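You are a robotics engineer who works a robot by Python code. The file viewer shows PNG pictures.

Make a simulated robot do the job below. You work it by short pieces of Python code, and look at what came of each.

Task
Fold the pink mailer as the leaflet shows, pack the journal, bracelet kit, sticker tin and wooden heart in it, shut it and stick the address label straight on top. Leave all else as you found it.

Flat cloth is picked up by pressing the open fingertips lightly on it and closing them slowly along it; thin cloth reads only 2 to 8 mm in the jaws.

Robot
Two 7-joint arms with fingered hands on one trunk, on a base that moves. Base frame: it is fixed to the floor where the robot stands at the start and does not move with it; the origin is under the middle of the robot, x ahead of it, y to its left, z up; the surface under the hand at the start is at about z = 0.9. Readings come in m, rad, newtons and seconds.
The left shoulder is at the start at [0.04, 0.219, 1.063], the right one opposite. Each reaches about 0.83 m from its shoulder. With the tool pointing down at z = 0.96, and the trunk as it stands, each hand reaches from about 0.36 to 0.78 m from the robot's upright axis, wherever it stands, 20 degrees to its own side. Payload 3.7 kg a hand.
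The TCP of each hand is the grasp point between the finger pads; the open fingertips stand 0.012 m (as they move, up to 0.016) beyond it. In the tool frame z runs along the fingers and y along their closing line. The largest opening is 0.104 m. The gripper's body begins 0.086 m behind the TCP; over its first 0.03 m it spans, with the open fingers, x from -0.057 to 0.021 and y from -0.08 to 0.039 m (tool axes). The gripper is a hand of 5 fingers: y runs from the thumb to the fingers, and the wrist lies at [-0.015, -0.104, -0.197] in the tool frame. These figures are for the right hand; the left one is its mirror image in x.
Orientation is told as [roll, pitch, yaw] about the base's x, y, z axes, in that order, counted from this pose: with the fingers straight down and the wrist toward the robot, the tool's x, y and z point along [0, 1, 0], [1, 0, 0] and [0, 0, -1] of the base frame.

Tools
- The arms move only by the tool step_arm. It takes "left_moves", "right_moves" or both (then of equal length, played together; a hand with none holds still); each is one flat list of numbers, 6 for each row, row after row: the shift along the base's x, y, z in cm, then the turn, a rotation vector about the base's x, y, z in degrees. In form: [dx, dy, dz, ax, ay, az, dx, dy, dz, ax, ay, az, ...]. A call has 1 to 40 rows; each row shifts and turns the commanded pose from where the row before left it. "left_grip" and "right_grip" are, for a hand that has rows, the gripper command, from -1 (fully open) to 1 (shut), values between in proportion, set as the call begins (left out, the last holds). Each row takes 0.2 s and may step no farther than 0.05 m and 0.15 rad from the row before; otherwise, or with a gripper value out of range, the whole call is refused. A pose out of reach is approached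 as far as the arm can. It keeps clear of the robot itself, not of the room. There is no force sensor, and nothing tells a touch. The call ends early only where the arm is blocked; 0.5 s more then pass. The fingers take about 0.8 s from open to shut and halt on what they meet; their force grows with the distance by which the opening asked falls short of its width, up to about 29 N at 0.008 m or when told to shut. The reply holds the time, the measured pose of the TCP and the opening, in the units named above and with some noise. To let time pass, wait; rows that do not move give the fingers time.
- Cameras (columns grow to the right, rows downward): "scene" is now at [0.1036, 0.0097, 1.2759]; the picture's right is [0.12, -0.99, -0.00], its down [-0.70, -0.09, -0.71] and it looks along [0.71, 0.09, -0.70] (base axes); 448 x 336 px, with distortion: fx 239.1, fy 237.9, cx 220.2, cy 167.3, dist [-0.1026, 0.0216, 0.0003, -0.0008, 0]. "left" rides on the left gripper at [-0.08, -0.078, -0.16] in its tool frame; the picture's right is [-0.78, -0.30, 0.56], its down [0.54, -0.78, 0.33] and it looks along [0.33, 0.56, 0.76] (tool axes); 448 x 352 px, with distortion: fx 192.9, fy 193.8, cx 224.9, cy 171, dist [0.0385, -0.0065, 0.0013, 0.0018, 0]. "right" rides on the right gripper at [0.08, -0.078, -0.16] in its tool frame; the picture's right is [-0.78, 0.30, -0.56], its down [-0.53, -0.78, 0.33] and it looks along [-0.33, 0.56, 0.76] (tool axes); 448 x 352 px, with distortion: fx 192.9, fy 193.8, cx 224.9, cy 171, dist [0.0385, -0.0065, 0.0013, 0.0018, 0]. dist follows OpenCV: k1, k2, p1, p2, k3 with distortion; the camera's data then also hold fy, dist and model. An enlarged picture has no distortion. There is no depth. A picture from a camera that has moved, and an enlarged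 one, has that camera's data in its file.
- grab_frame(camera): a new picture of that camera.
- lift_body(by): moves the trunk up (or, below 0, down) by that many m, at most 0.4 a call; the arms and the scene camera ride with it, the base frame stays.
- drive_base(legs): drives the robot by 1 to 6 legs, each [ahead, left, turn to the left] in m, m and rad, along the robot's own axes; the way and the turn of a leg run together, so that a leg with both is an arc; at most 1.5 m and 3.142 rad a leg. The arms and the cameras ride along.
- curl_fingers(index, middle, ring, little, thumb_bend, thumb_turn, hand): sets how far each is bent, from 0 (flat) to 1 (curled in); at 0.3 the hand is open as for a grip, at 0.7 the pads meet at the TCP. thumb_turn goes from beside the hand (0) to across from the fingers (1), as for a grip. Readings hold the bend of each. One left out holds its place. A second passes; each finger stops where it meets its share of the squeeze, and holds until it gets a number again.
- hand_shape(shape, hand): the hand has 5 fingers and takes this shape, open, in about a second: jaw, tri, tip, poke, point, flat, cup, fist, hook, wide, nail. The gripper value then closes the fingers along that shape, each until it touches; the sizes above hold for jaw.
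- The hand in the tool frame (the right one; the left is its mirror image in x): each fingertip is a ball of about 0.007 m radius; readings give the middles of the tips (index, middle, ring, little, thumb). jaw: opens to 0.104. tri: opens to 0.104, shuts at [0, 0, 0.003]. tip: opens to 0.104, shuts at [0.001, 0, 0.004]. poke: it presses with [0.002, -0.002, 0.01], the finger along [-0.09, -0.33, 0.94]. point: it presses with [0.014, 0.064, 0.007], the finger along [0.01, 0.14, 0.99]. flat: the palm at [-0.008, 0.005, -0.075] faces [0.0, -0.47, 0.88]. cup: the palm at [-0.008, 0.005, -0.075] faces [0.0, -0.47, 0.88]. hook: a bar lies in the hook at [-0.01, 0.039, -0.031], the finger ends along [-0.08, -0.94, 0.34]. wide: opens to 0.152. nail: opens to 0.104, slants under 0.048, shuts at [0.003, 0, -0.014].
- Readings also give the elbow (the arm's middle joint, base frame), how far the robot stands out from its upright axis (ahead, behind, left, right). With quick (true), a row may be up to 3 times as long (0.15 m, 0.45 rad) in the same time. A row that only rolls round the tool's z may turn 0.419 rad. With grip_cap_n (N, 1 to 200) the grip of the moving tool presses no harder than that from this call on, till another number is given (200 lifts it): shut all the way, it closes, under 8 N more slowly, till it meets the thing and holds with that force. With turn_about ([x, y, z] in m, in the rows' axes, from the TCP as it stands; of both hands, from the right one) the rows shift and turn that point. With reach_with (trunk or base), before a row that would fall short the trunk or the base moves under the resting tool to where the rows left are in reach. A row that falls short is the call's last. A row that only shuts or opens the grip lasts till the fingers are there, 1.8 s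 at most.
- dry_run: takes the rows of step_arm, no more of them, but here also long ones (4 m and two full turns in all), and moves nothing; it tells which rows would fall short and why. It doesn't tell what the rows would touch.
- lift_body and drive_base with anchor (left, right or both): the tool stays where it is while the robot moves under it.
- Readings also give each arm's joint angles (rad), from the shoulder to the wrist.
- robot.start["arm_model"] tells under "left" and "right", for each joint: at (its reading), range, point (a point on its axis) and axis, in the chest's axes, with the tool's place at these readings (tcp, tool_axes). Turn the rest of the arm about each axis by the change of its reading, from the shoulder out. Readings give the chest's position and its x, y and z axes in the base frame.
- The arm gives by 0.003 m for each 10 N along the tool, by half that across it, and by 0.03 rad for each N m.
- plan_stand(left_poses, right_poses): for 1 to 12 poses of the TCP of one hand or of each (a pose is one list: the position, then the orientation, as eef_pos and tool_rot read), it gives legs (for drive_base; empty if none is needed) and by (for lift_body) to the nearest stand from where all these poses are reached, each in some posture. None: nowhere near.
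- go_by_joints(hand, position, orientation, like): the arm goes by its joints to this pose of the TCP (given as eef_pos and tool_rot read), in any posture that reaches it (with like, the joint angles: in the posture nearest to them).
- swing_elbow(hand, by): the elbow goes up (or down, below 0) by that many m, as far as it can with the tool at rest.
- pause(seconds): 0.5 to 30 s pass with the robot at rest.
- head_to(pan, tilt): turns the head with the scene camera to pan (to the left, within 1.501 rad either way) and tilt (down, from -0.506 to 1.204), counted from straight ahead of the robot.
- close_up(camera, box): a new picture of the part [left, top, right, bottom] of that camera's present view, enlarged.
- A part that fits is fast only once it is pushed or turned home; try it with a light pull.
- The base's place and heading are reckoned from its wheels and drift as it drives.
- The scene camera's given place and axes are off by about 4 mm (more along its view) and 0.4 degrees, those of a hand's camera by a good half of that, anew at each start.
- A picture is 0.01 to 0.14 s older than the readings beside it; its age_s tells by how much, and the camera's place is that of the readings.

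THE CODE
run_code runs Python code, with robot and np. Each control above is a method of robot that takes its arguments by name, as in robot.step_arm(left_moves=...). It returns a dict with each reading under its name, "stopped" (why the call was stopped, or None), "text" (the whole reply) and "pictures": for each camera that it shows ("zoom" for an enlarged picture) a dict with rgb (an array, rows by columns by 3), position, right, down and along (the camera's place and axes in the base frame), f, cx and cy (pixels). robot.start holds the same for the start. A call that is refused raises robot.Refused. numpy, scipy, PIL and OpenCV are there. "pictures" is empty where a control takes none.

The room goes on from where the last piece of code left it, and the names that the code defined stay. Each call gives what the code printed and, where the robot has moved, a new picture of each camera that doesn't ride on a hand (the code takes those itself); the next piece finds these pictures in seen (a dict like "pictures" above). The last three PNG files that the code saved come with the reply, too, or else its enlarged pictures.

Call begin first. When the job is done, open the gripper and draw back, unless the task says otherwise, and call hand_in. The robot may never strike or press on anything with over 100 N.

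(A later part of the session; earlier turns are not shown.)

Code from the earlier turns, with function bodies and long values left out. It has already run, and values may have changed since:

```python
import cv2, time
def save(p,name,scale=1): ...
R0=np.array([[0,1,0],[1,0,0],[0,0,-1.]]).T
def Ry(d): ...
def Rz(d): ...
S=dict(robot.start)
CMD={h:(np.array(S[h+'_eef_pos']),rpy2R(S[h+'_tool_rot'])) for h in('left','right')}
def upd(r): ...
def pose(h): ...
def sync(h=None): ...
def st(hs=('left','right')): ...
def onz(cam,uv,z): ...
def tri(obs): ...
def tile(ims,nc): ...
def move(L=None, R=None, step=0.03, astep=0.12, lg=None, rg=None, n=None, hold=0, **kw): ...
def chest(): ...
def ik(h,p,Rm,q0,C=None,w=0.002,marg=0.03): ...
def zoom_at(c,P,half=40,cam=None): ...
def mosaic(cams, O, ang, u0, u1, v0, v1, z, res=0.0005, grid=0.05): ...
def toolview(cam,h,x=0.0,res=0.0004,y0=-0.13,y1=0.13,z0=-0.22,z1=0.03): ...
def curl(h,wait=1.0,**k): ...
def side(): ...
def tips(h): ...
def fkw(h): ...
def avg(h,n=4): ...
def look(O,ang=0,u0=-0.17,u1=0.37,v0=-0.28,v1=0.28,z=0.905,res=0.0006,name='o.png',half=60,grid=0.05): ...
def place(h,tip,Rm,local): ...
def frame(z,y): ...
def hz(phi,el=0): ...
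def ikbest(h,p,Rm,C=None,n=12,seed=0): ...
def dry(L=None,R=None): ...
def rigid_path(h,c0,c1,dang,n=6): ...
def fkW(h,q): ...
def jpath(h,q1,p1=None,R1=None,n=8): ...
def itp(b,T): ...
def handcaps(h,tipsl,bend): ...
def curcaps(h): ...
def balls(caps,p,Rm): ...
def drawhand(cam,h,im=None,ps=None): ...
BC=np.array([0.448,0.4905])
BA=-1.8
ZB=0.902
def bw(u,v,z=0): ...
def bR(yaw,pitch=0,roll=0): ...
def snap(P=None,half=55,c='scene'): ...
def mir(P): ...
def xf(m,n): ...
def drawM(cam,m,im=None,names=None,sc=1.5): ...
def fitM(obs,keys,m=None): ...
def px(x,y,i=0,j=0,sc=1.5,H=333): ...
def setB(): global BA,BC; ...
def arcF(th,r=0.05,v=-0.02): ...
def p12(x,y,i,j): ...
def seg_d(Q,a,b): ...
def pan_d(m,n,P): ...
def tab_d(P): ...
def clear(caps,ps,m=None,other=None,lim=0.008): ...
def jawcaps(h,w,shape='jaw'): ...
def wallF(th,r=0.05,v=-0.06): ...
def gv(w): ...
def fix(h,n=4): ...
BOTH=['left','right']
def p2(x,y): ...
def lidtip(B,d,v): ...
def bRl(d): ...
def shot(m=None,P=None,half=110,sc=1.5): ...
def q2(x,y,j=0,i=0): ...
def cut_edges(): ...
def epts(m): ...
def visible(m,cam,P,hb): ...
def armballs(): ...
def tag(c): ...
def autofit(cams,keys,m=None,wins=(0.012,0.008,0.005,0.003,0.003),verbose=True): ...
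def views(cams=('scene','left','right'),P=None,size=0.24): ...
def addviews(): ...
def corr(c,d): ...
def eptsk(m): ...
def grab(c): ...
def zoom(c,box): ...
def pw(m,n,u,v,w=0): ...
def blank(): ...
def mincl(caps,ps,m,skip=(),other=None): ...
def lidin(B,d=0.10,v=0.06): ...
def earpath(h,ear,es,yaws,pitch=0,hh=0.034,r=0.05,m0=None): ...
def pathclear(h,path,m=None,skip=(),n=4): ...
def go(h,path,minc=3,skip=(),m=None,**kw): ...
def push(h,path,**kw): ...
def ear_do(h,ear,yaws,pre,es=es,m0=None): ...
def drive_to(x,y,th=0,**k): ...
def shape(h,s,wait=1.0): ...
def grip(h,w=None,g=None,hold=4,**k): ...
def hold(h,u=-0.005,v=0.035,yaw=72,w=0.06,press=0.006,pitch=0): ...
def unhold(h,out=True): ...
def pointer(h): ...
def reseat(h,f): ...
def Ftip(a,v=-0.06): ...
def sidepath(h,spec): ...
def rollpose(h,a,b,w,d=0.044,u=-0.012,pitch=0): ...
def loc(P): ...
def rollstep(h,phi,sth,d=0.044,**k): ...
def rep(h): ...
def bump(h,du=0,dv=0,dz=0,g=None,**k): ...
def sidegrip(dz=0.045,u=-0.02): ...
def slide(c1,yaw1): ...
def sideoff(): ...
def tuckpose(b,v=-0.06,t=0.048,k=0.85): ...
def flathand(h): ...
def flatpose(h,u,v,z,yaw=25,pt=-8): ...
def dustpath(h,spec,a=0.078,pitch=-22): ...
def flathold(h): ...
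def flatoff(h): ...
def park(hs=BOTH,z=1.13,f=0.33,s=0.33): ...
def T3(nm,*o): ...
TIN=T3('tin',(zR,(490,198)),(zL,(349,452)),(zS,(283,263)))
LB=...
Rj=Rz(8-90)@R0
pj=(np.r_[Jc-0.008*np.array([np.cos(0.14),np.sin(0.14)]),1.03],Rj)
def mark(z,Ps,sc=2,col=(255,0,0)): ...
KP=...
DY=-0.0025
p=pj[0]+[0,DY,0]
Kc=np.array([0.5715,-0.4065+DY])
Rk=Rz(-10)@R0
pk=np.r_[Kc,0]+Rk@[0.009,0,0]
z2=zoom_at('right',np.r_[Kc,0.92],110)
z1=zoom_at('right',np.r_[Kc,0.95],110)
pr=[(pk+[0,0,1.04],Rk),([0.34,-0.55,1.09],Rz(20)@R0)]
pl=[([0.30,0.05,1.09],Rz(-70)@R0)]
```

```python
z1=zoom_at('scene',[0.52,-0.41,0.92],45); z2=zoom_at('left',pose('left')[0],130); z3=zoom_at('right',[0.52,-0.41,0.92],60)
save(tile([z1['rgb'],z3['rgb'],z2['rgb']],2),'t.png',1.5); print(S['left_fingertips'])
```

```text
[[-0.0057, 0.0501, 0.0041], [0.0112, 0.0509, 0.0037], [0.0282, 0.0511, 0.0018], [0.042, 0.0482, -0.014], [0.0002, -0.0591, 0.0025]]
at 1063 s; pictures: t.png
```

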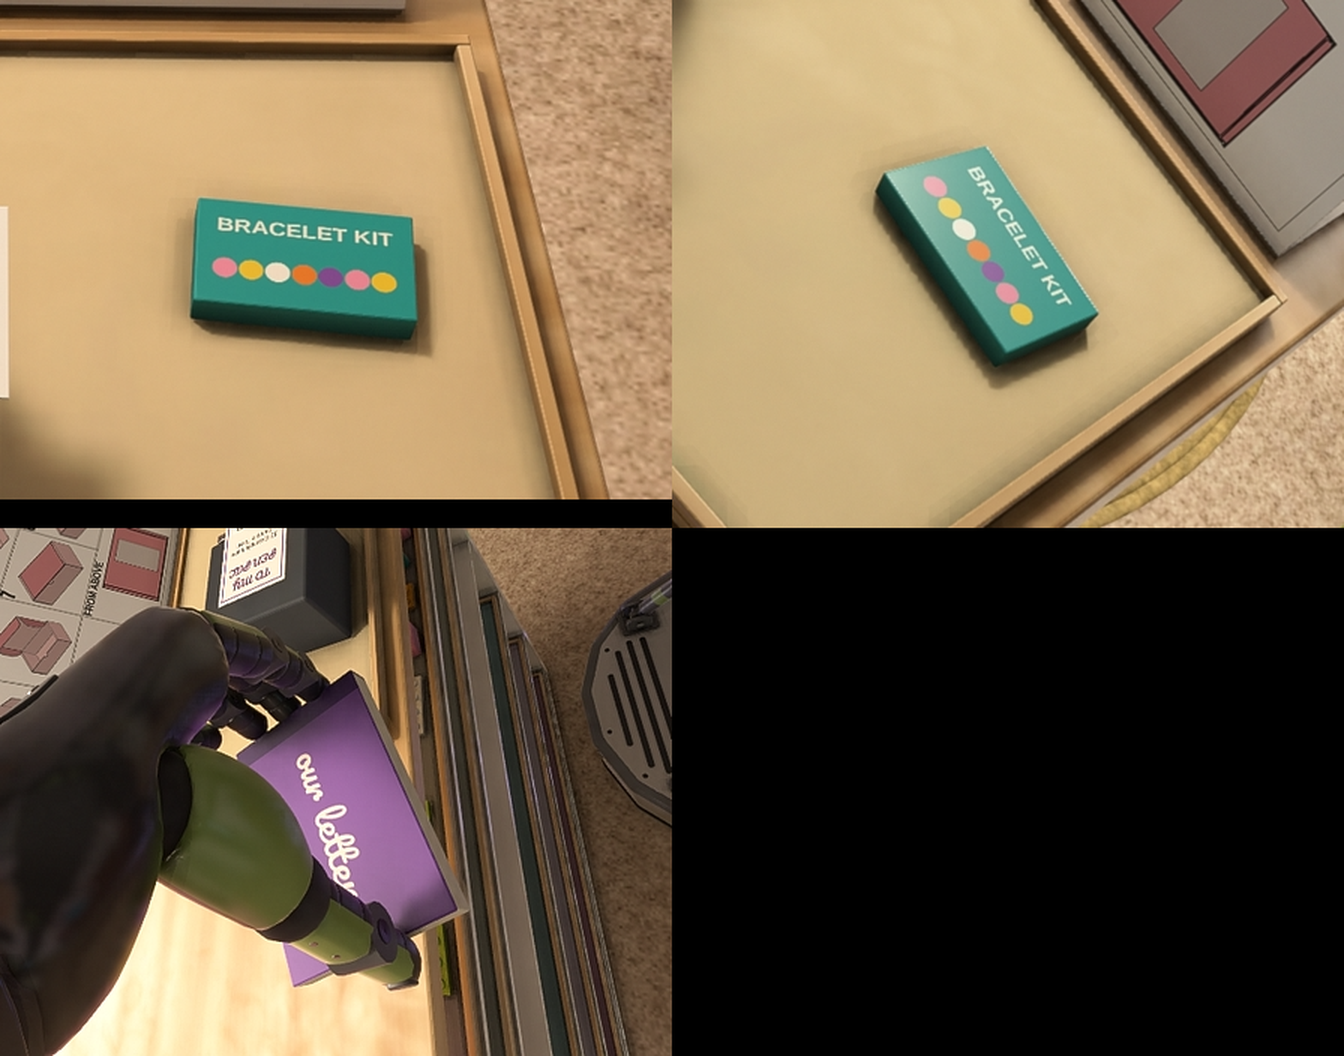

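```python
move(L=([0.42,0.08,1.06],None),step=0.015)
H=352
def q15(x,y,j=0,i=0): return (np.array([x,y])+0.5)/1.5-0.5-[448*j,H*i]
K=[tri([(z1,q15(*a)),(z3,q15(*b,1))]) for a,b in (((199,199),(987,147)),((413,218),(1097,314)),((416,320),(1006,353)),((193,299),(885,173)))]
print(K); K=np.array([k[0] for k in K]); Kc=K.mean(0)[:2]; d=K[0]+K[3]-K[1]-K[2]; ky=np.degrees(np.arctan2(d[1],d[0]))-90; print(Kc,ky)
print('bottom',tri([(z1,q15(192,317)),(z3,q15(876,190,1))]))
Rk=Rz(ky)@R0; pk=np.r_[Kc,0]+Rk@[0.009,0,0]
grip('right',0.082,hold=5)
pr=[(pk+[-0.05,0,1.06],Rk),(pk+[0,0,0.96],Rk)]
if dry(R=pr+[(pk+[0,0,0.917],Rk)]):
    move(R=pr); fix(['right'],3); move(R=(pk+[0,0,0.935],Rk),step=0.01)
    for zz in (0.928,0.922,0.918):
        move(R=(pk+[0,0,zz],Rk),step=0.004); e=pose('right')[0]-CMD['right'][0]; print(zz,e)
        if e[2]>0.003: break
    print(tips('right'))
z1=zoom_at('right',np.r_[Kc,0.92],100); z2=zoom_at('left',np.r_[Kc,0.92],25); z3=zoom_at('scene',np.r_[Kc,0.92],40)
save(tile([z1['rgb'],z3['rgb']],2),'t.png',1.5)
```

```text
[(array([ 0.5502, -0.3646,  0.9178]), [np.float64(0.0004), np.float64(0.0004)]), (array([ 0.5393, -0.4433,  0.9192]), [np.float64(0.0001), np.float64(0.0001)]), (array([ 0.4921, -0.4373,  0.9182]), [np.float64(0.0), np.float64(0.0)]), (array([ 0.5018, -0.3584,  0.9178]), [np.float64(0.0002), np.float64(0.0002)])]
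[ 0.5208 -0.4009] -7.472190352036719
bottom (array([ 0.5005, -0.359 ,  0.9088]), [np.float64(0.0002), np.float64(0.0002)])
every row is in reach
fix right [ 0.6 -1.2 -1.4]
0.928 [0.0021 0.0001 0.0011]
0.922 [ 0.0001 -0.0012  0.0005]
0.918 [ 0.002  -0.0002  0.0022]
[[ 0.5726 -0.3917  0.9159]
 [ 0.5701 -0.4094  0.9167]
 [ 0.5682 -0.4255  0.9194]
 [ 0.5674 -0.4414  0.9357]
 [ 0.4754 -0.3853  0.9171]]
at 1076 s; pictures: scene, t.png
```

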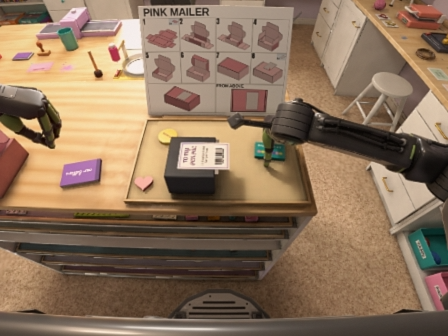

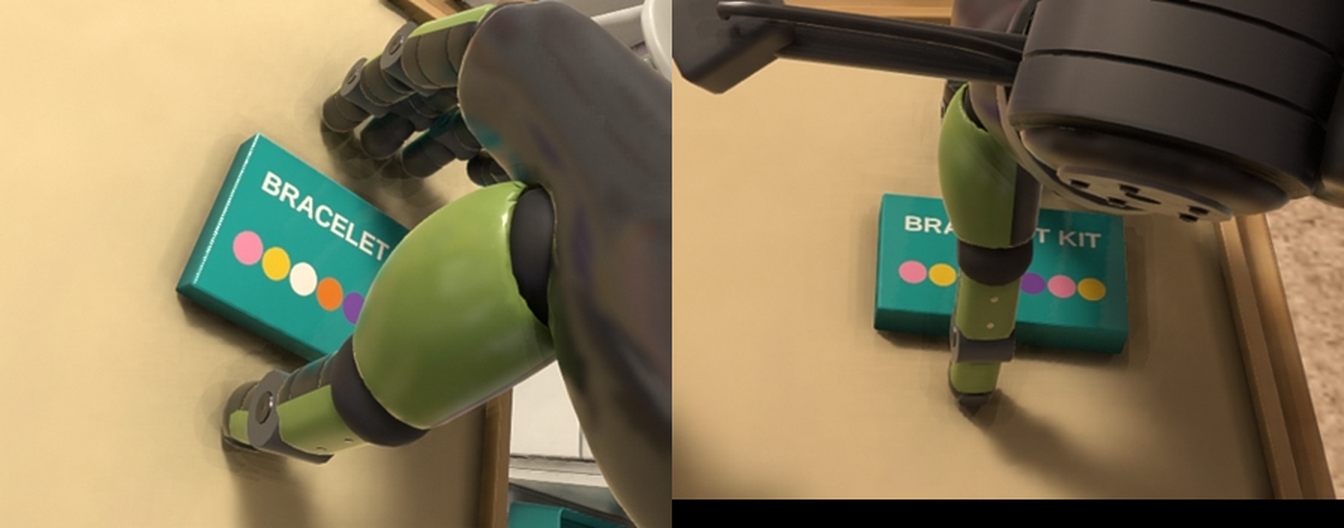

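```python
move(R=(pk+[-0.001,0,0.916],Rk),step=0.002); print(pose('right')[0]-CMD['right'][0],tips('right')[:,2])
grip('right',0.058,hold=3,grip_cap_n=20); grip('right',g=1,hold=4); print(S['right_grip_width'],tips('right'))
move(R=(pk+[0,0,0.932],Rk),step=0.004); z1=zoom_at('scene',np.r_[Kc,0.92],38); print(S['right_grip_width'])
upd(robot.pause(seconds=10)); z2=zoom_at('scene',np.r_[Kc,0.92],38); print(S['right_grip_width'])
z3=zoom_at('scene',[0.43,0.10,0.91],45); grip('left',g=-1); z4=zoom_at('left',[0.43,0.08,0.91],90)
save(tile([z1['rgb'],z2['rgb'],z3['rgb'],z4['rgb']],2),'t.png',1.5)
```

```text
[ 0.002  -0.0004  0.0029] [0.9148 0.9154 0.9183 0.9346 0.9156]
  err right [3.3 0.2 4.8] 0.3
  err right [1.7 0.8 3.9] 0.3
0.0431 [[ 0.5535 -0.3889  0.9157]
 [ 0.5522 -0.4062  0.9162]
 [ 0.55   -0.423   0.9196]
 [ 0.543  -0.4373  0.932 ]
 [ 0.4937 -0.3872  0.9165]]
0.0429
0.0415
at 1093 s; pictures: scene, t.png
```

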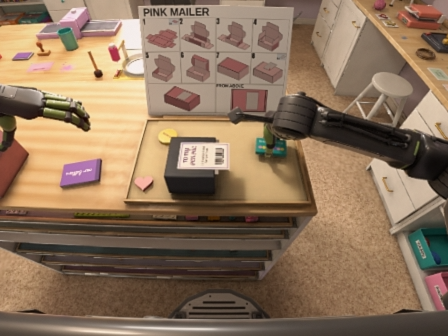

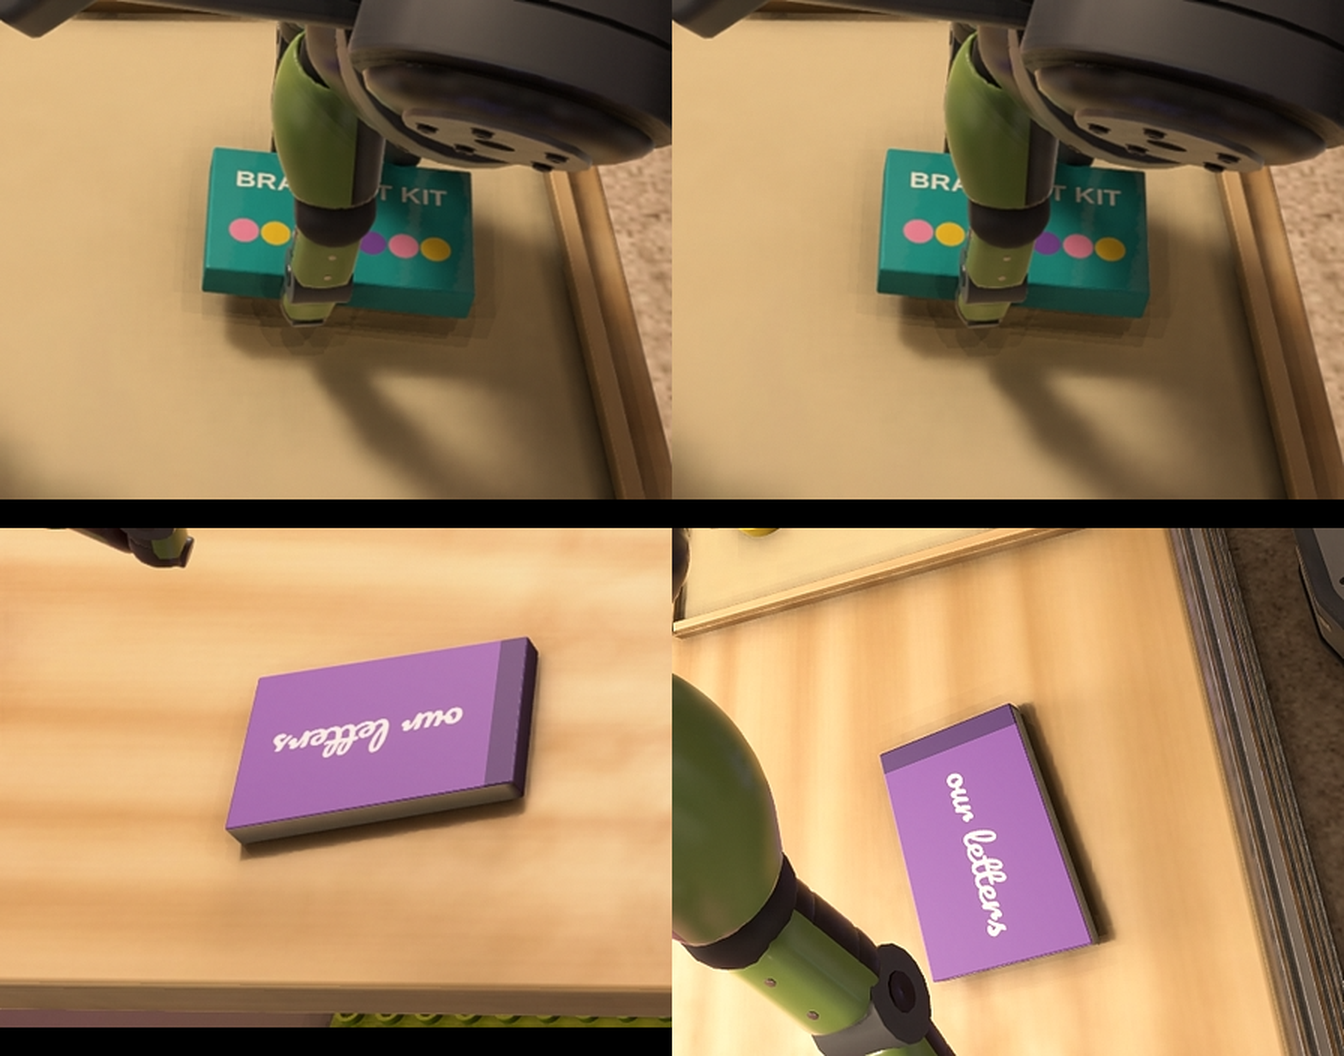

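```python
JJ=[tri([(z3,q15(*a,0,1)),(z4,q15(*b,1,1))]) for a,b in (((259,678),(934,980)),((528,637),(881,755)),((513,781),(1010,705)),((226,829),(1092,943)))]
print(JJ); JJ=np.array([k[0] for k in JJ]); Jc=JJ.mean(0)[:2]; d=JJ[0]+JJ[3]-JJ[1]-JJ[2]; jy=np.degrees(np.arctan2(d[1],d[0]))-90; print(Jc,jy)
def pick(h,c,yaw,w,zfloor,xoff=0.009,cap=20,pitch=0,w2=None):
    sg=1 if h=='right' else -1; Rm=Rz(yaw)@Ry(pitch)@R0; p=np.r_[c[:2],0]+Rm@[sg*xoff,0,0]; p[2]=0
    kw=lambda ps:{'L' if h=='left' else 'R':ps}
    grip(h,w,hold=5,grip_cap_n=cap)
    if not dry(**kw([(p+[0,0,max(CMD[h][0][2],1.02)],Rm),(p+[0,0,zfloor+0.05],Rm),(p+[0,0,zfloor+0.008],Rm)])): raise RuntimeError('reach')
    move(**kw([(p+[0,0,max(CMD[h][0][2],1.02)],Rm),(p+[0,0,zfloor+0.05],Rm)])); fix([h],3); move(**kw((p+[0,0,zfloor+0.028],Rm)),step=0.01)
    for dz in (0.021,0.015,0.012,0.009):
        move(**kw((p+[0,0,zfloor+dz],Rm)),step=0.004); e=pose(h)[0]-CMD[h][0]
        if e[2]>0.004 and dz>0.014: raise RuntimeError('blocked at %g: %s'%(dz,e))
    print('err',e,tips(h)[:,2])
    if w2: grip(h,w2,hold=3)
    grip(h,g=1,hold=4); print('w',S[h+'_grip_width'],tips(h)[:,2])
    move(**kw((p+[0,0,zfloor+0.028],Rm)),step=0.004); print('w',S[h+'_grip_width']); return p,Rm
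shape('left','jaw',0.5)
try:
    pj,Rj=pick('left',Jc,jy,0.095,0.9005,w2=0.076)
    z1=zoom_at('scene',np.r_[Jc,0.92],45); upd(robot.pause(seconds=8)); z2=zoom_at('scene',np.r_[Jc,0.92],45); print(S['left_grip_width'],S['right_grip_width'])
    save(tile([z1['rgb'],z2['rgb']],2),'t.png',1.5)
except RuntimeError as e: print(e); blank()
```

```text
[(array([0.4734, 0.1504, 0.9119]), [np.float64(0.0011), np.float64(0.0011)]), (array([0.495 , 0.0537, 0.9103]), [np.float64(0.0012), np.float64(0.0012)]), (array([0.4278, 0.0396, 0.9102]), [np.float64(0.0015), np.float64(0.0015)]), (array([0.4064, 0.1362, 0.9116]), [np.float64(0.0011), np.float64(0.0011)])]
[0.4507 0.095 ] 12.541054414973743
every row is in reach
fix left [ 1.3 -1.   2.7]
err [0.0003 0.0018 0.0015] [0.9072 0.9089 0.9109 0.9276 0.9081]
w 0.0622 [0.9079 0.9083 0.9118 0.924  0.9092]
w 0.0618
0.0609 0.042
at 1117 s; pictures: scene, t.png
```

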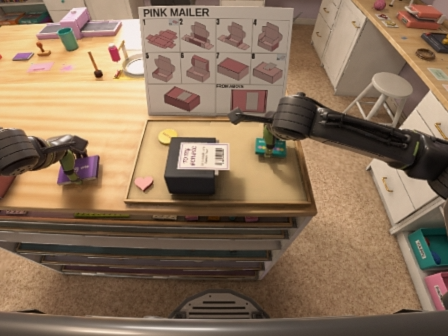

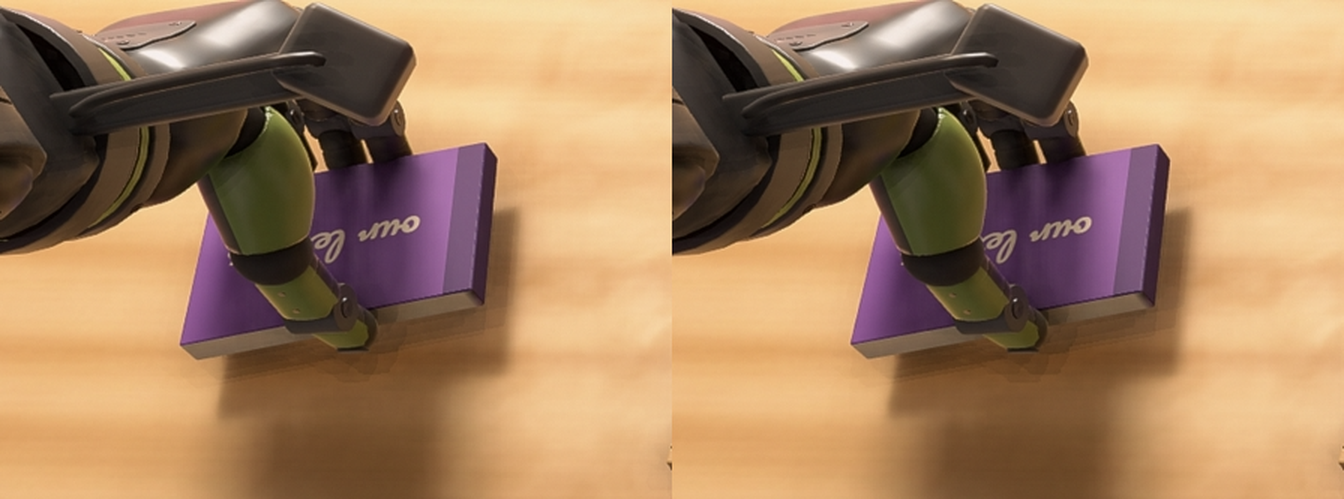

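```python
move(R=(CMD['right'][0]*[1,1,0]+[0,0,1.025],None),step=0.02)
r=upd(robot.drive_base(legs=[[-0.02,0.33,0]],anchor='left')); print(r['stopped']); sync(); st()
upd(robot.head_to(pan=0.55,tilt=0.8))
V=views(('scene',),bw(0.0,0,0.08),0.22); M=autofit(V,['x','y','yaw'],wins=(0.02,0.012,0.008,0.005,0.003)); setB()
Rm=bR(0); tv=0.036
pth=[(CMD['left'][0]*[1,1,0]+[-0.02,0.05,0.99],None),(bw(-0.06,-0.15,0.092),Rm),(bw(-0.045,tv-0.01,0.09),Rm),(bw(0,tv,0.086),Rm),(bw(0,tv,0.03),Rm)]
print(pathclear('left',pth),S['left_grip_width'],S['right_grip_width']); dry(L=pth); save(drawM(V[0],M),'z.png')
```

```text
None
left [0.4515 0.0927 0.9274] [ 0.2 -0.1 12.8] w 0.0609 elb [0.3223, 0.374, 1.1083] q [1.208, 0.342, -1.485, 1.934, 0.59, -1.766, 1.689]
right [ 0.5024 -0.0589  1.028 ] [ 0.1 -0.3 -7.4] w 0.0421 elb [0.2944, -0.3281, 1.1666] q [1.374, 0.658, -1.295, 1.983, 0.841, -1.644, 1.332]
t 1125.7 stopped None base [-0.0049, 0.0677, 0.002] chest [-0.0004, 0.0668, 1.2132]
{'x': 0.4512, 'y': 0.4012, 'yaw': -2.6} n 101 med 0.13
(9, 'rR:t0', 2) 0.0609 0.0421
every row is in reach
at 1127 s; pictures: scene, z.png
```

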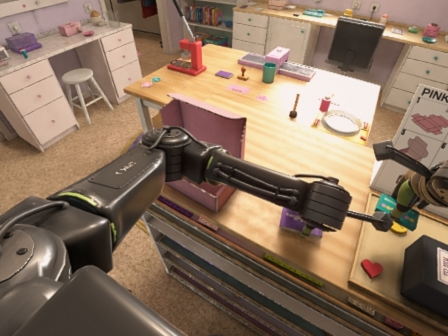

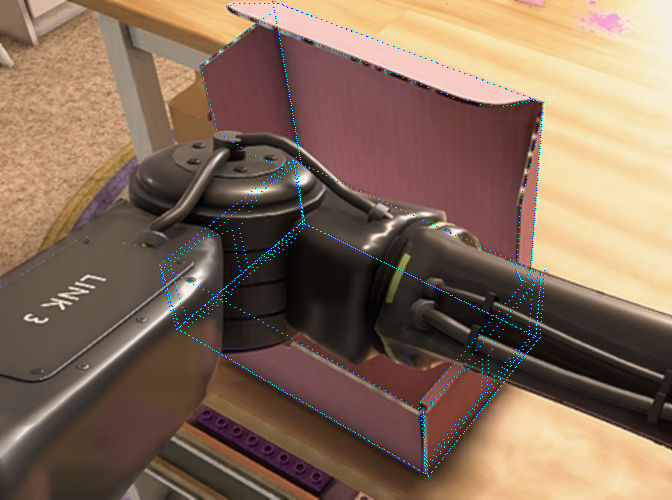

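```python
pth=[(CMD['left'][0]*[1,1,0]+[-0.02,0.05,0.995],None),(bw(-0.055,-0.15,0.097),Rm),(bw(-0.04,tv-0.01,0.095),Rm),(bw(0,tv,0.088),Rm),(bw(0,tv,0.035),Rm)]
def lay(h,w,zs=(0.024,0.018,0.014,0.011),z0=0.0):
    for zz in zs:
        p=CMD[h][0].copy(); p[2]=ZB+z0+zz; push(h,(p,None),step=0.004); e=pose(h)[0]-CMD[h][0]; print(zz,e[2].round(4),end='; ')
        if e[2]>0.0025: break
    grip(h,w,hold=5); print(S[h+'_grip_width'])
try:
    go('left',pth,step=0.02,astep=0.08); print(S['left_grip_width'])
    z1=zoom_at('left',bw(0,0.04,0.02),120)
    lay('left',0.074)
    push('left',[(CMD['left'][0]+[0,0,0.074],None)],step=0.012)
    z2=zoom_at('left',bw(0,0.04,0.02),120); save(tile([z1['rgb'],z2['rgb']],2),'t.png',1.5)
except RuntimeError as e: print(e); blank()
```

```text
0.0612
0.024 -0.0014; 0.018 -0.0016; 0.014 0.0005; 0.011 0.0011; 0.0698
at 1140 s; pictures: scene, t.png
```

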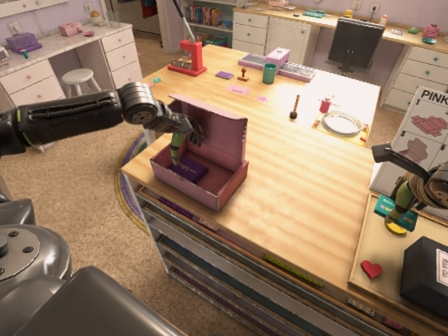

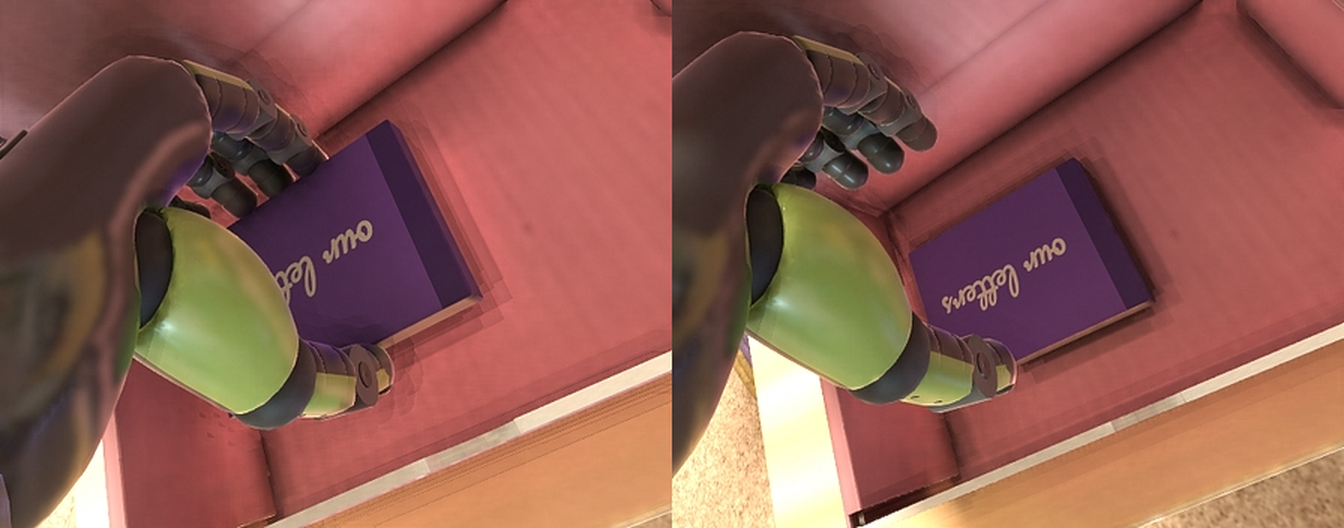

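```python
try:
    go('left',[(bw(-0.05,tv,0.095),None),(bw(-0.13,0.10,0.16),bR(-25))])
    move(R=([0.44,-0.03,1.02],None),step=0.02)
    r=upd(robot.drive_base(legs=[[-0.02,0.17,0]])); sync(); print(S['right_grip_width'],pose('right')[0],pose('left')[0])
    upd(robot.head_to(pan=0.3,tilt=0.85))
    V=views(('scene','left'),bw(0.0,0,0.06),0.18); M=autofit(V,['x','y','yaw'],wins=(0.015,0.008,0.005,0.003)); setB()
    save(mosaic(V[:1],BC,BA,-0.09,0.09,-0.13,0.13,0.914,0.0004,0.02),'o.png')
except RuntimeError as e: print(e); blank()
```

```text
0.0419 [0.4178 0.1434 1.0196] [0.3048 0.68   1.06  ]
{'x': 0.4541, 'y': 0.4064, 'yaw': -2.1} n 358 med 0.74
at 1146 s; pictures: scene, o.png
```

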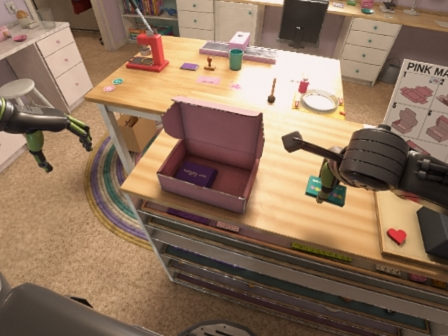

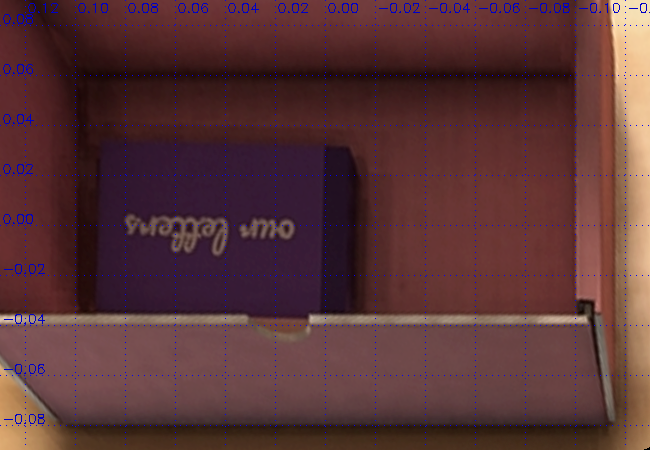

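```python
Rm=bR(0); tv=-0.043
pth=[(bw(-0.05,-0.15,0.10),Rm),(bw(-0.04,tv+0.008,0.095),Rm),(bw(-0.003,tv+0.004,0.088),Rm),(bw(-0.003,tv,0.035),Rm)]
try:
    print(pathclear('right',pth)); go('right',pth[:3],step=0.02,astep=0.08); fix(['right'],2); go('right',pth[3:],step=0.012); print(S['right_grip_width'])
    z1=zoom_at('right',bw(0,-0.04,0.02),120)
    lay('right',0.064)
    push('right',[(CMD['right'][0]+[0,0.002,0.074],None)],step=0.012)
    go('right',[(bw(-0.05,tv,0.095),None),(bw(-0.08,-0.2,0.15),bR(15))])
    V=views(('scene',),bw(0.0,0,0.04),0.16); save(tile([z1['rgb'],V[0]['rgb']],2),'t.png',1.5)
except RuntimeError as e: print(e); blank()
```

```text
(7, 'dR:palm', 1)
fix right [-0.1 -2.4 -1. ]
0.0421
0.024 -0.0001; 0.018 0.0001; 0.014 0.0015; 0.011 0.0026; 0.0511
at 1162 s; pictures: scene, t.png
```

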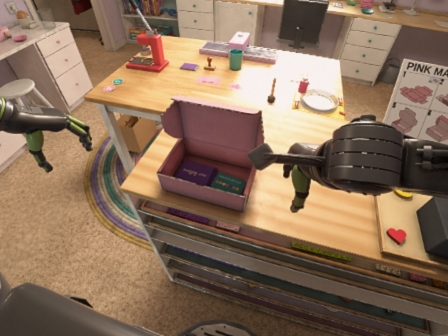

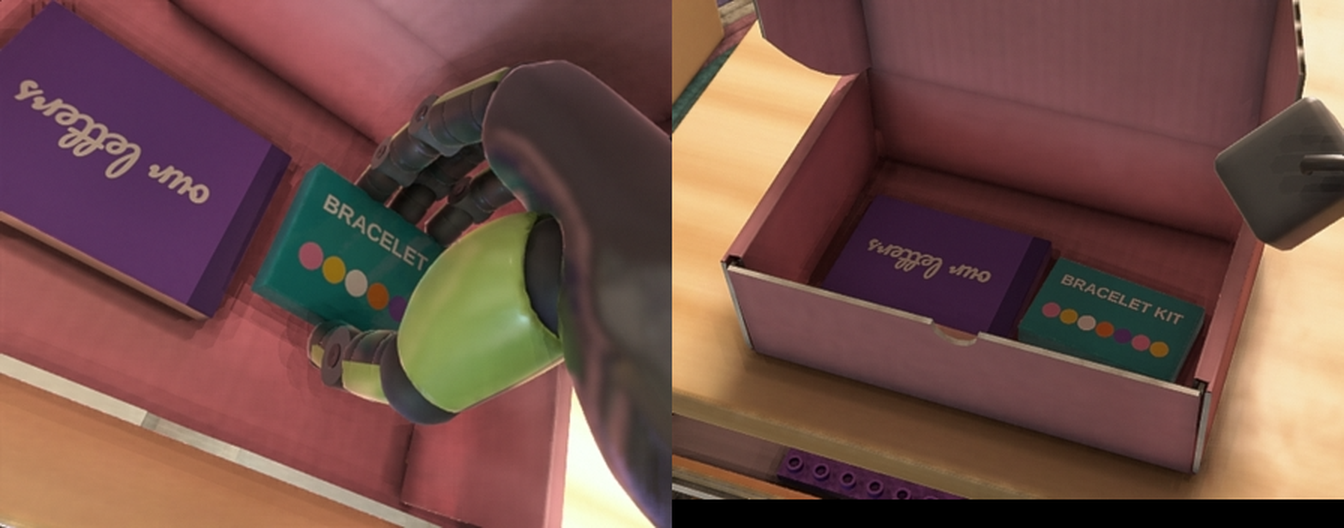

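```python
shape('right','tri',0.5)
pr=([0.47,0.06,1.06],Rz(-10)@R0)
if dry(R=pr): move(R=pr)
fix(['right'],3)
upd(robot.head_to(pan=-0.5,tilt=0.8))
zR=zoom_at('right',[0.50,-0.10,0.92],85); zS=zoom_at('scene',[0.49,-0.10,0.92],50)
Ps=np.array([TIN,[0.3941,-0.0813,0.919],[0.4255,-0.0774,0.919]]+LB)
save(mark(zR,Ps),'zr.png'); save(mark(zS,Ps),'zs.png')
```

```text
every row is in reach
fix right [1.7 0.4 0.4]
at 1169 s; pictures: scene, zr.png, zs.png
```

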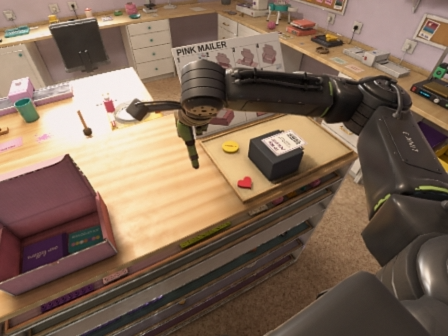

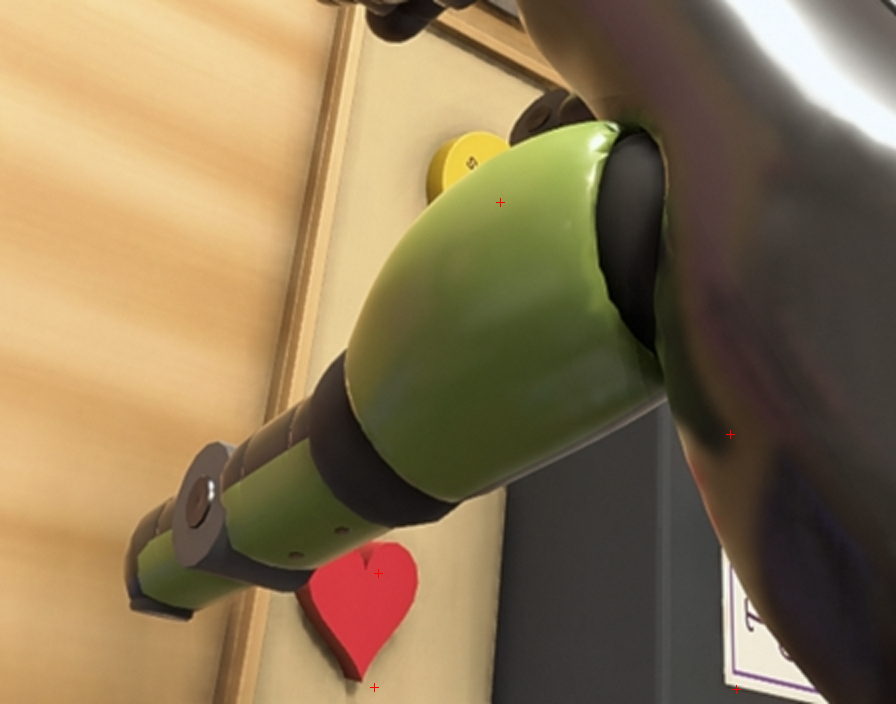

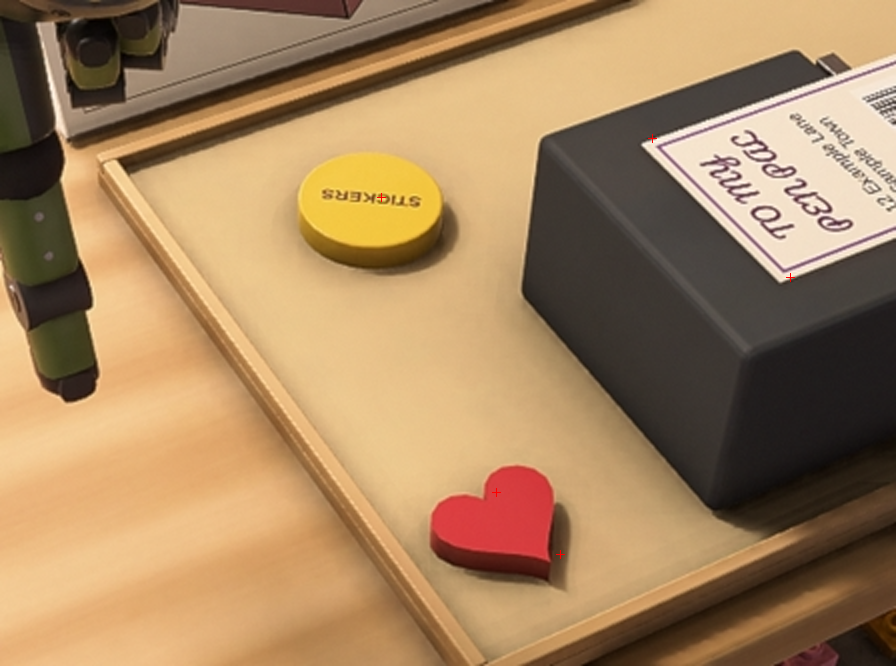

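```python
Tc=onz(zS,p2(371,200),0.9185)[0]; print(Tc)
HP=onz(zS,[p2(*q) for q in ((549,559),(487,500),(518,465),(554,500),(431,530),(455,497),(450,550),(495,557))],0.919); print(HP)
print(tri([(zS,p2(549,559)),(zR,p2(362,680))]),tri([(zS,p2(487,500)),(zR,p2(366,570))]))
try:
    pt,Rt=pick('right',Tc,0,0.085,0.907,xoff=0.001,w2=0.064)
    z1=zoom_at('scene',Tc,40); upd(robot.pause(seconds=5)); z2=zoom_at('right',Tc+[0,0,0.02],100); print(S['right_grip_width'])
    save(tile([z1['rgb'],z2['rgb']],2),'t.png',1.5)
except RuntimeError as e: print(e); blank()
```

```text
[ 0.5691 -0.1142  0.9185]
[[ 0.3941 -0.0771  0.919 ]
 [ 0.424  -0.0731  0.919 ]
 [ 0.432  -0.0901  0.919 ]
 [ 0.4138 -0.0921  0.919 ]
 [ 0.4218 -0.0506  0.919 ]
 [ 0.43   -0.0646  0.919 ]
 [ 0.4119 -0.0516  0.919 ]
 [ 0.4028 -0.0626  0.919 ]]
(array([ 0.3953, -0.0781,  0.9169]), [np.float64(0.0002), np.float64(0.0002)]) (array([ 0.4258, -0.0744,  0.9165]), [np.float64(0.0), np.float64(0.0)])
every row is in reach
fix right [-1.4  0.6  2.2]
err [0.0013 0.0017 0.0022] [0.9149 0.9147 0.9731 0.9801 0.9146]
  err right [0.1 1.7 3.7] 0.3
  err right [-0.4  2.1  3.6] 0.5
w 0.043 [0.9154 0.9169 0.984  0.9901 0.9164]
w 0.043
0.0423
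at 1189 s; pictures: scene, t.png
```

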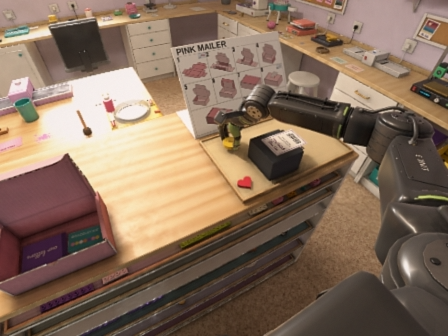

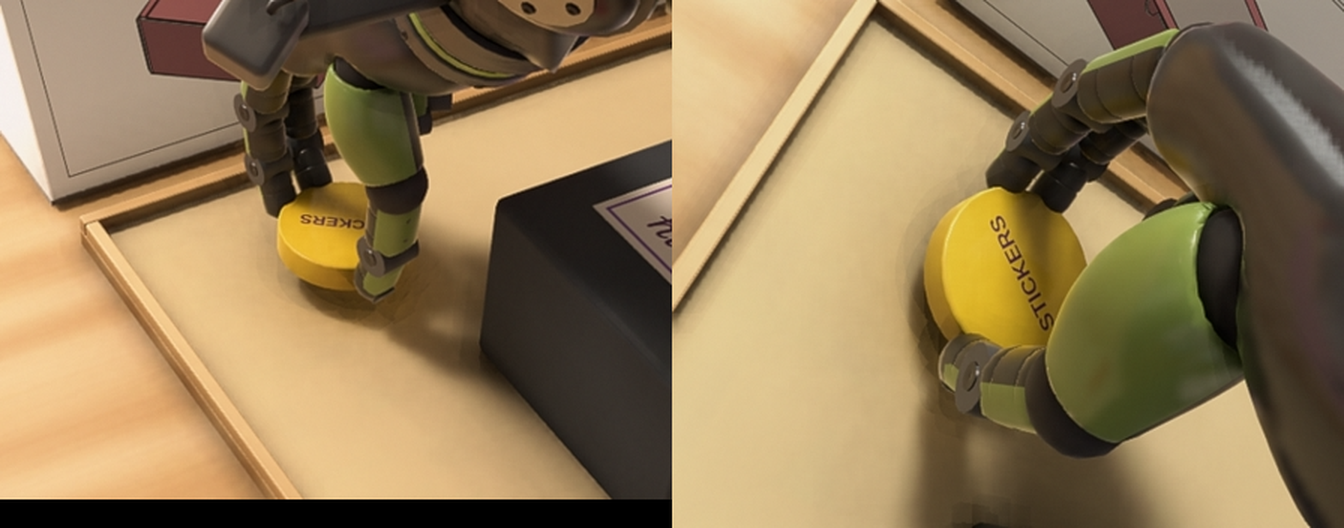

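```python
Rm=bR(0); tv=0.035
pth=[(pt+[0,0,0.95],None),([0.54,0.03,0.95],Rm),([0.43,0.16,0.96],Rm),(bw(-0.05,-0.17,0.097),Rm),(bw(-0.04,-0.03,0.095),Rm),(bw(0,tv,0.088),Rm),(bw(0,tv,0.045),Rm)]
try:
    print(pathclear('right',pth)); go('right',pth,step=0.025,astep=0.08); print(S['right_grip_width'])
    z1=zoom_at('right',bw(0,0.03,0.03),120)
    lay('right',0.066,z0=0.012)
    push('right',[(bw(0,tv,0.088),None)],step=0.012)
    go('right',[(bw(-0.045,-0.02,0.097),None),(bw(-0.06,-0.2,0.13),bR(5))])
    upd(robot.head_to(pan=0.3,tilt=0.85))
    V=views(('scene',),bw(0.0,0,0.04),0.16); save(tile([z1['rgb'],V[0]['rgb']],2),'t.png',1.5)
except RuntimeError as e: print(e); blank()
```

```text
(5, 'dR:palm', 4)
0.0422
0.024 -0.0021; 0.018 -0.0005; 0.014 -0.0014; 0.011 0.0012; 0.0649
at 1206 s; pictures: scene, t.png
```

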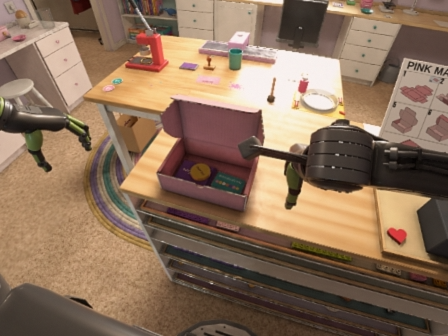

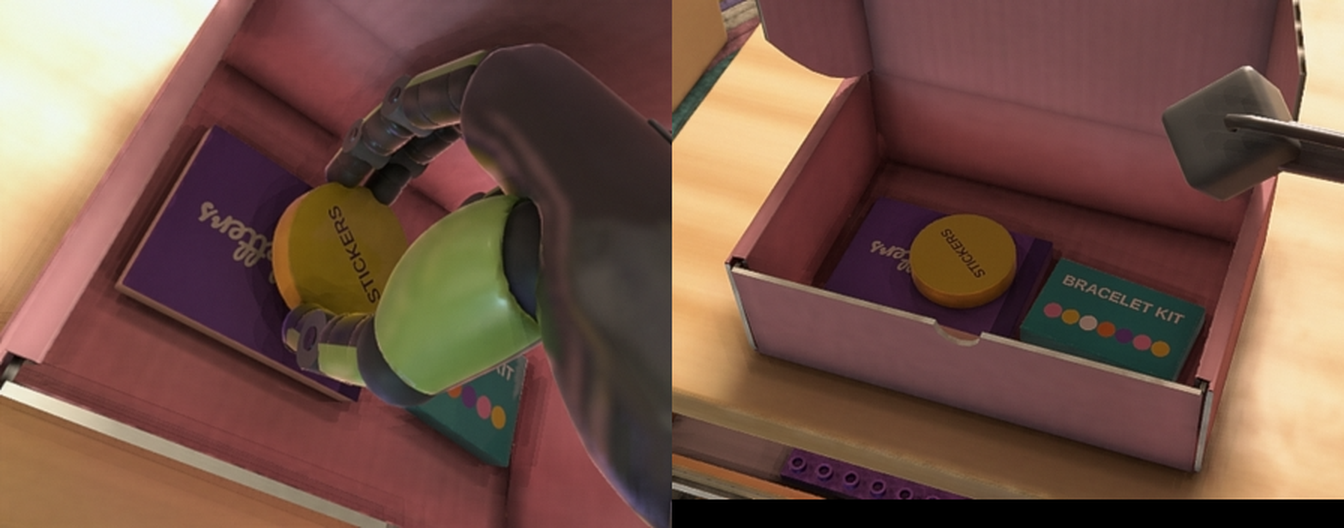

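```python
Hc=np.array([0.4177,-0.0797,0.917])
try:
    ph,Rh_=pick('right',Hc,-40,0.060,0.907,xoff=0.001,w2=0.046,cap=15)
    upd(robot.head_to(pan=-0.5,tilt=0.85))
    z1=zoom_at('scene',Hc,40); upd(robot.pause(seconds=4)); z2=zoom_at('right',Hc+[0,0,0.02],100); print(S['right_grip_width'])
    save(tile([z1['rgb'],z2['rgb']],2),'t.png',1.5)
except RuntimeError as e: print(e); blank()
```

```text
every row is in reach
fix right [-0.7  1.2 -0.9]
err [ 0.0016 -0.0005  0.003 ] [0.9152 0.9145 0.9741 0.9814 0.9163]
w 0.0323 [0.9152 0.9149 0.983  0.9891 0.9157]
w 0.0315
0.0315
at 1226 s; pictures: scene, t.png
```

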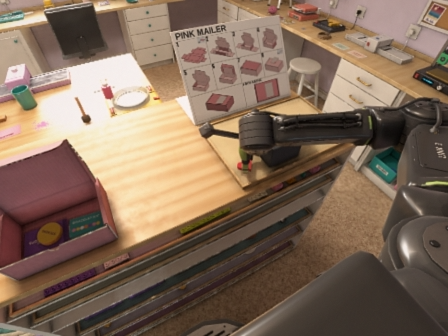

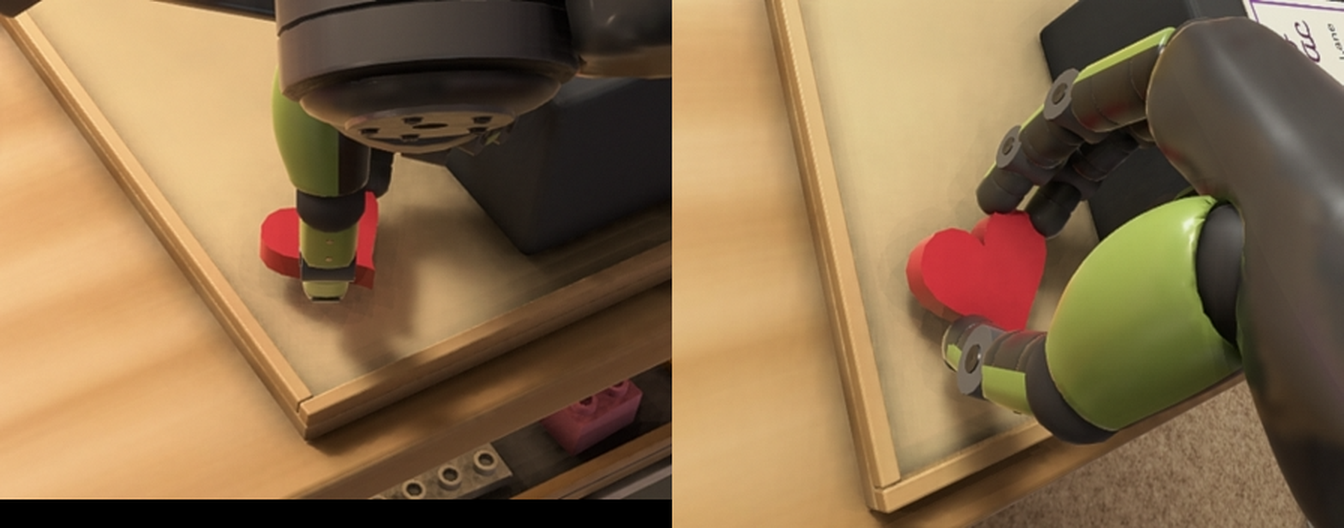

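```python
Rm=bR(0); tv=-0.042
pth=[(ph+[0,0,0.955],None),([0.43,0.0,0.955],None),([0.43,0.16,0.96],Rm),(bw(-0.05,-0.17,0.097),Rm),(bw(-0.045,-0.035,0.095),Rm),(bw(-0.003,tv+0.004,0.088),Rm),(bw(-0.003,tv,0.045),Rm)]
try:
    print(pathclear('right',pth)); go('right',pth,step=0.025,astep=0.08); print(S['right_grip_width'])
    lay('right',0.052,z0=0.012)
    push('right',[(bw(-0.003,tv+0.004,0.088),None)],step=0.012)
    go('right',[(bw(-0.05,-0.035,0.097),None),(bw(-0.08,-0.2,0.15),bR(30))])
    park(z=1.12,f=0.31); drive_to(-0.03,0.405,0); upd(robot.head_to(pan=0,tilt=0.85))
    move(L=(bw(-0.08,0.25,0.17),bR(-55)),R=(bw(-0.08,-0.25,0.17),bR(55))); fix(BOTH,3)
    V=views(P=bw(0.02,0,0.09),size=0.22); M=autofit(V,['x','y','yaw','B','F','lid','tuck','dL','dR','sL','sR'],wins=(0.015,0.01,0.008,0.005,0.003,0.003)); setB()
    save(tile([z['rgb'] for z in V],2),'t.png',1.5)
except RuntimeError as e: print(e); blank()
```

```text
(9, 'dR:palm', 4)
0.0315
0.024 -0.0009; 0.018 0.0005; 0.014 -0.0017; 0.011 0.0021; 0.0525
every row is in reach
fix left [ -4.1 170.8   0.8]
fix right [ -7.7 172.6  -1. ]
[-0.0317, 0.4109, -0.001]
fix left [ 0.5 -0.  -0.3]
fix right [ 1.8 -1.  -0.4]
{'x': 0.4571, 'y': 0.4107, 'yaw': -0.6, 'B': 92.7, 'F': 89.4, 'lid': -1.4, 'tuck': 64.1, 'dL': 68.2, 'dR': 70.7, 'sL': 92.6, 'sR': 91.1} n 834 med 0.61
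at 1253 s; pictures: scene, t.png
```

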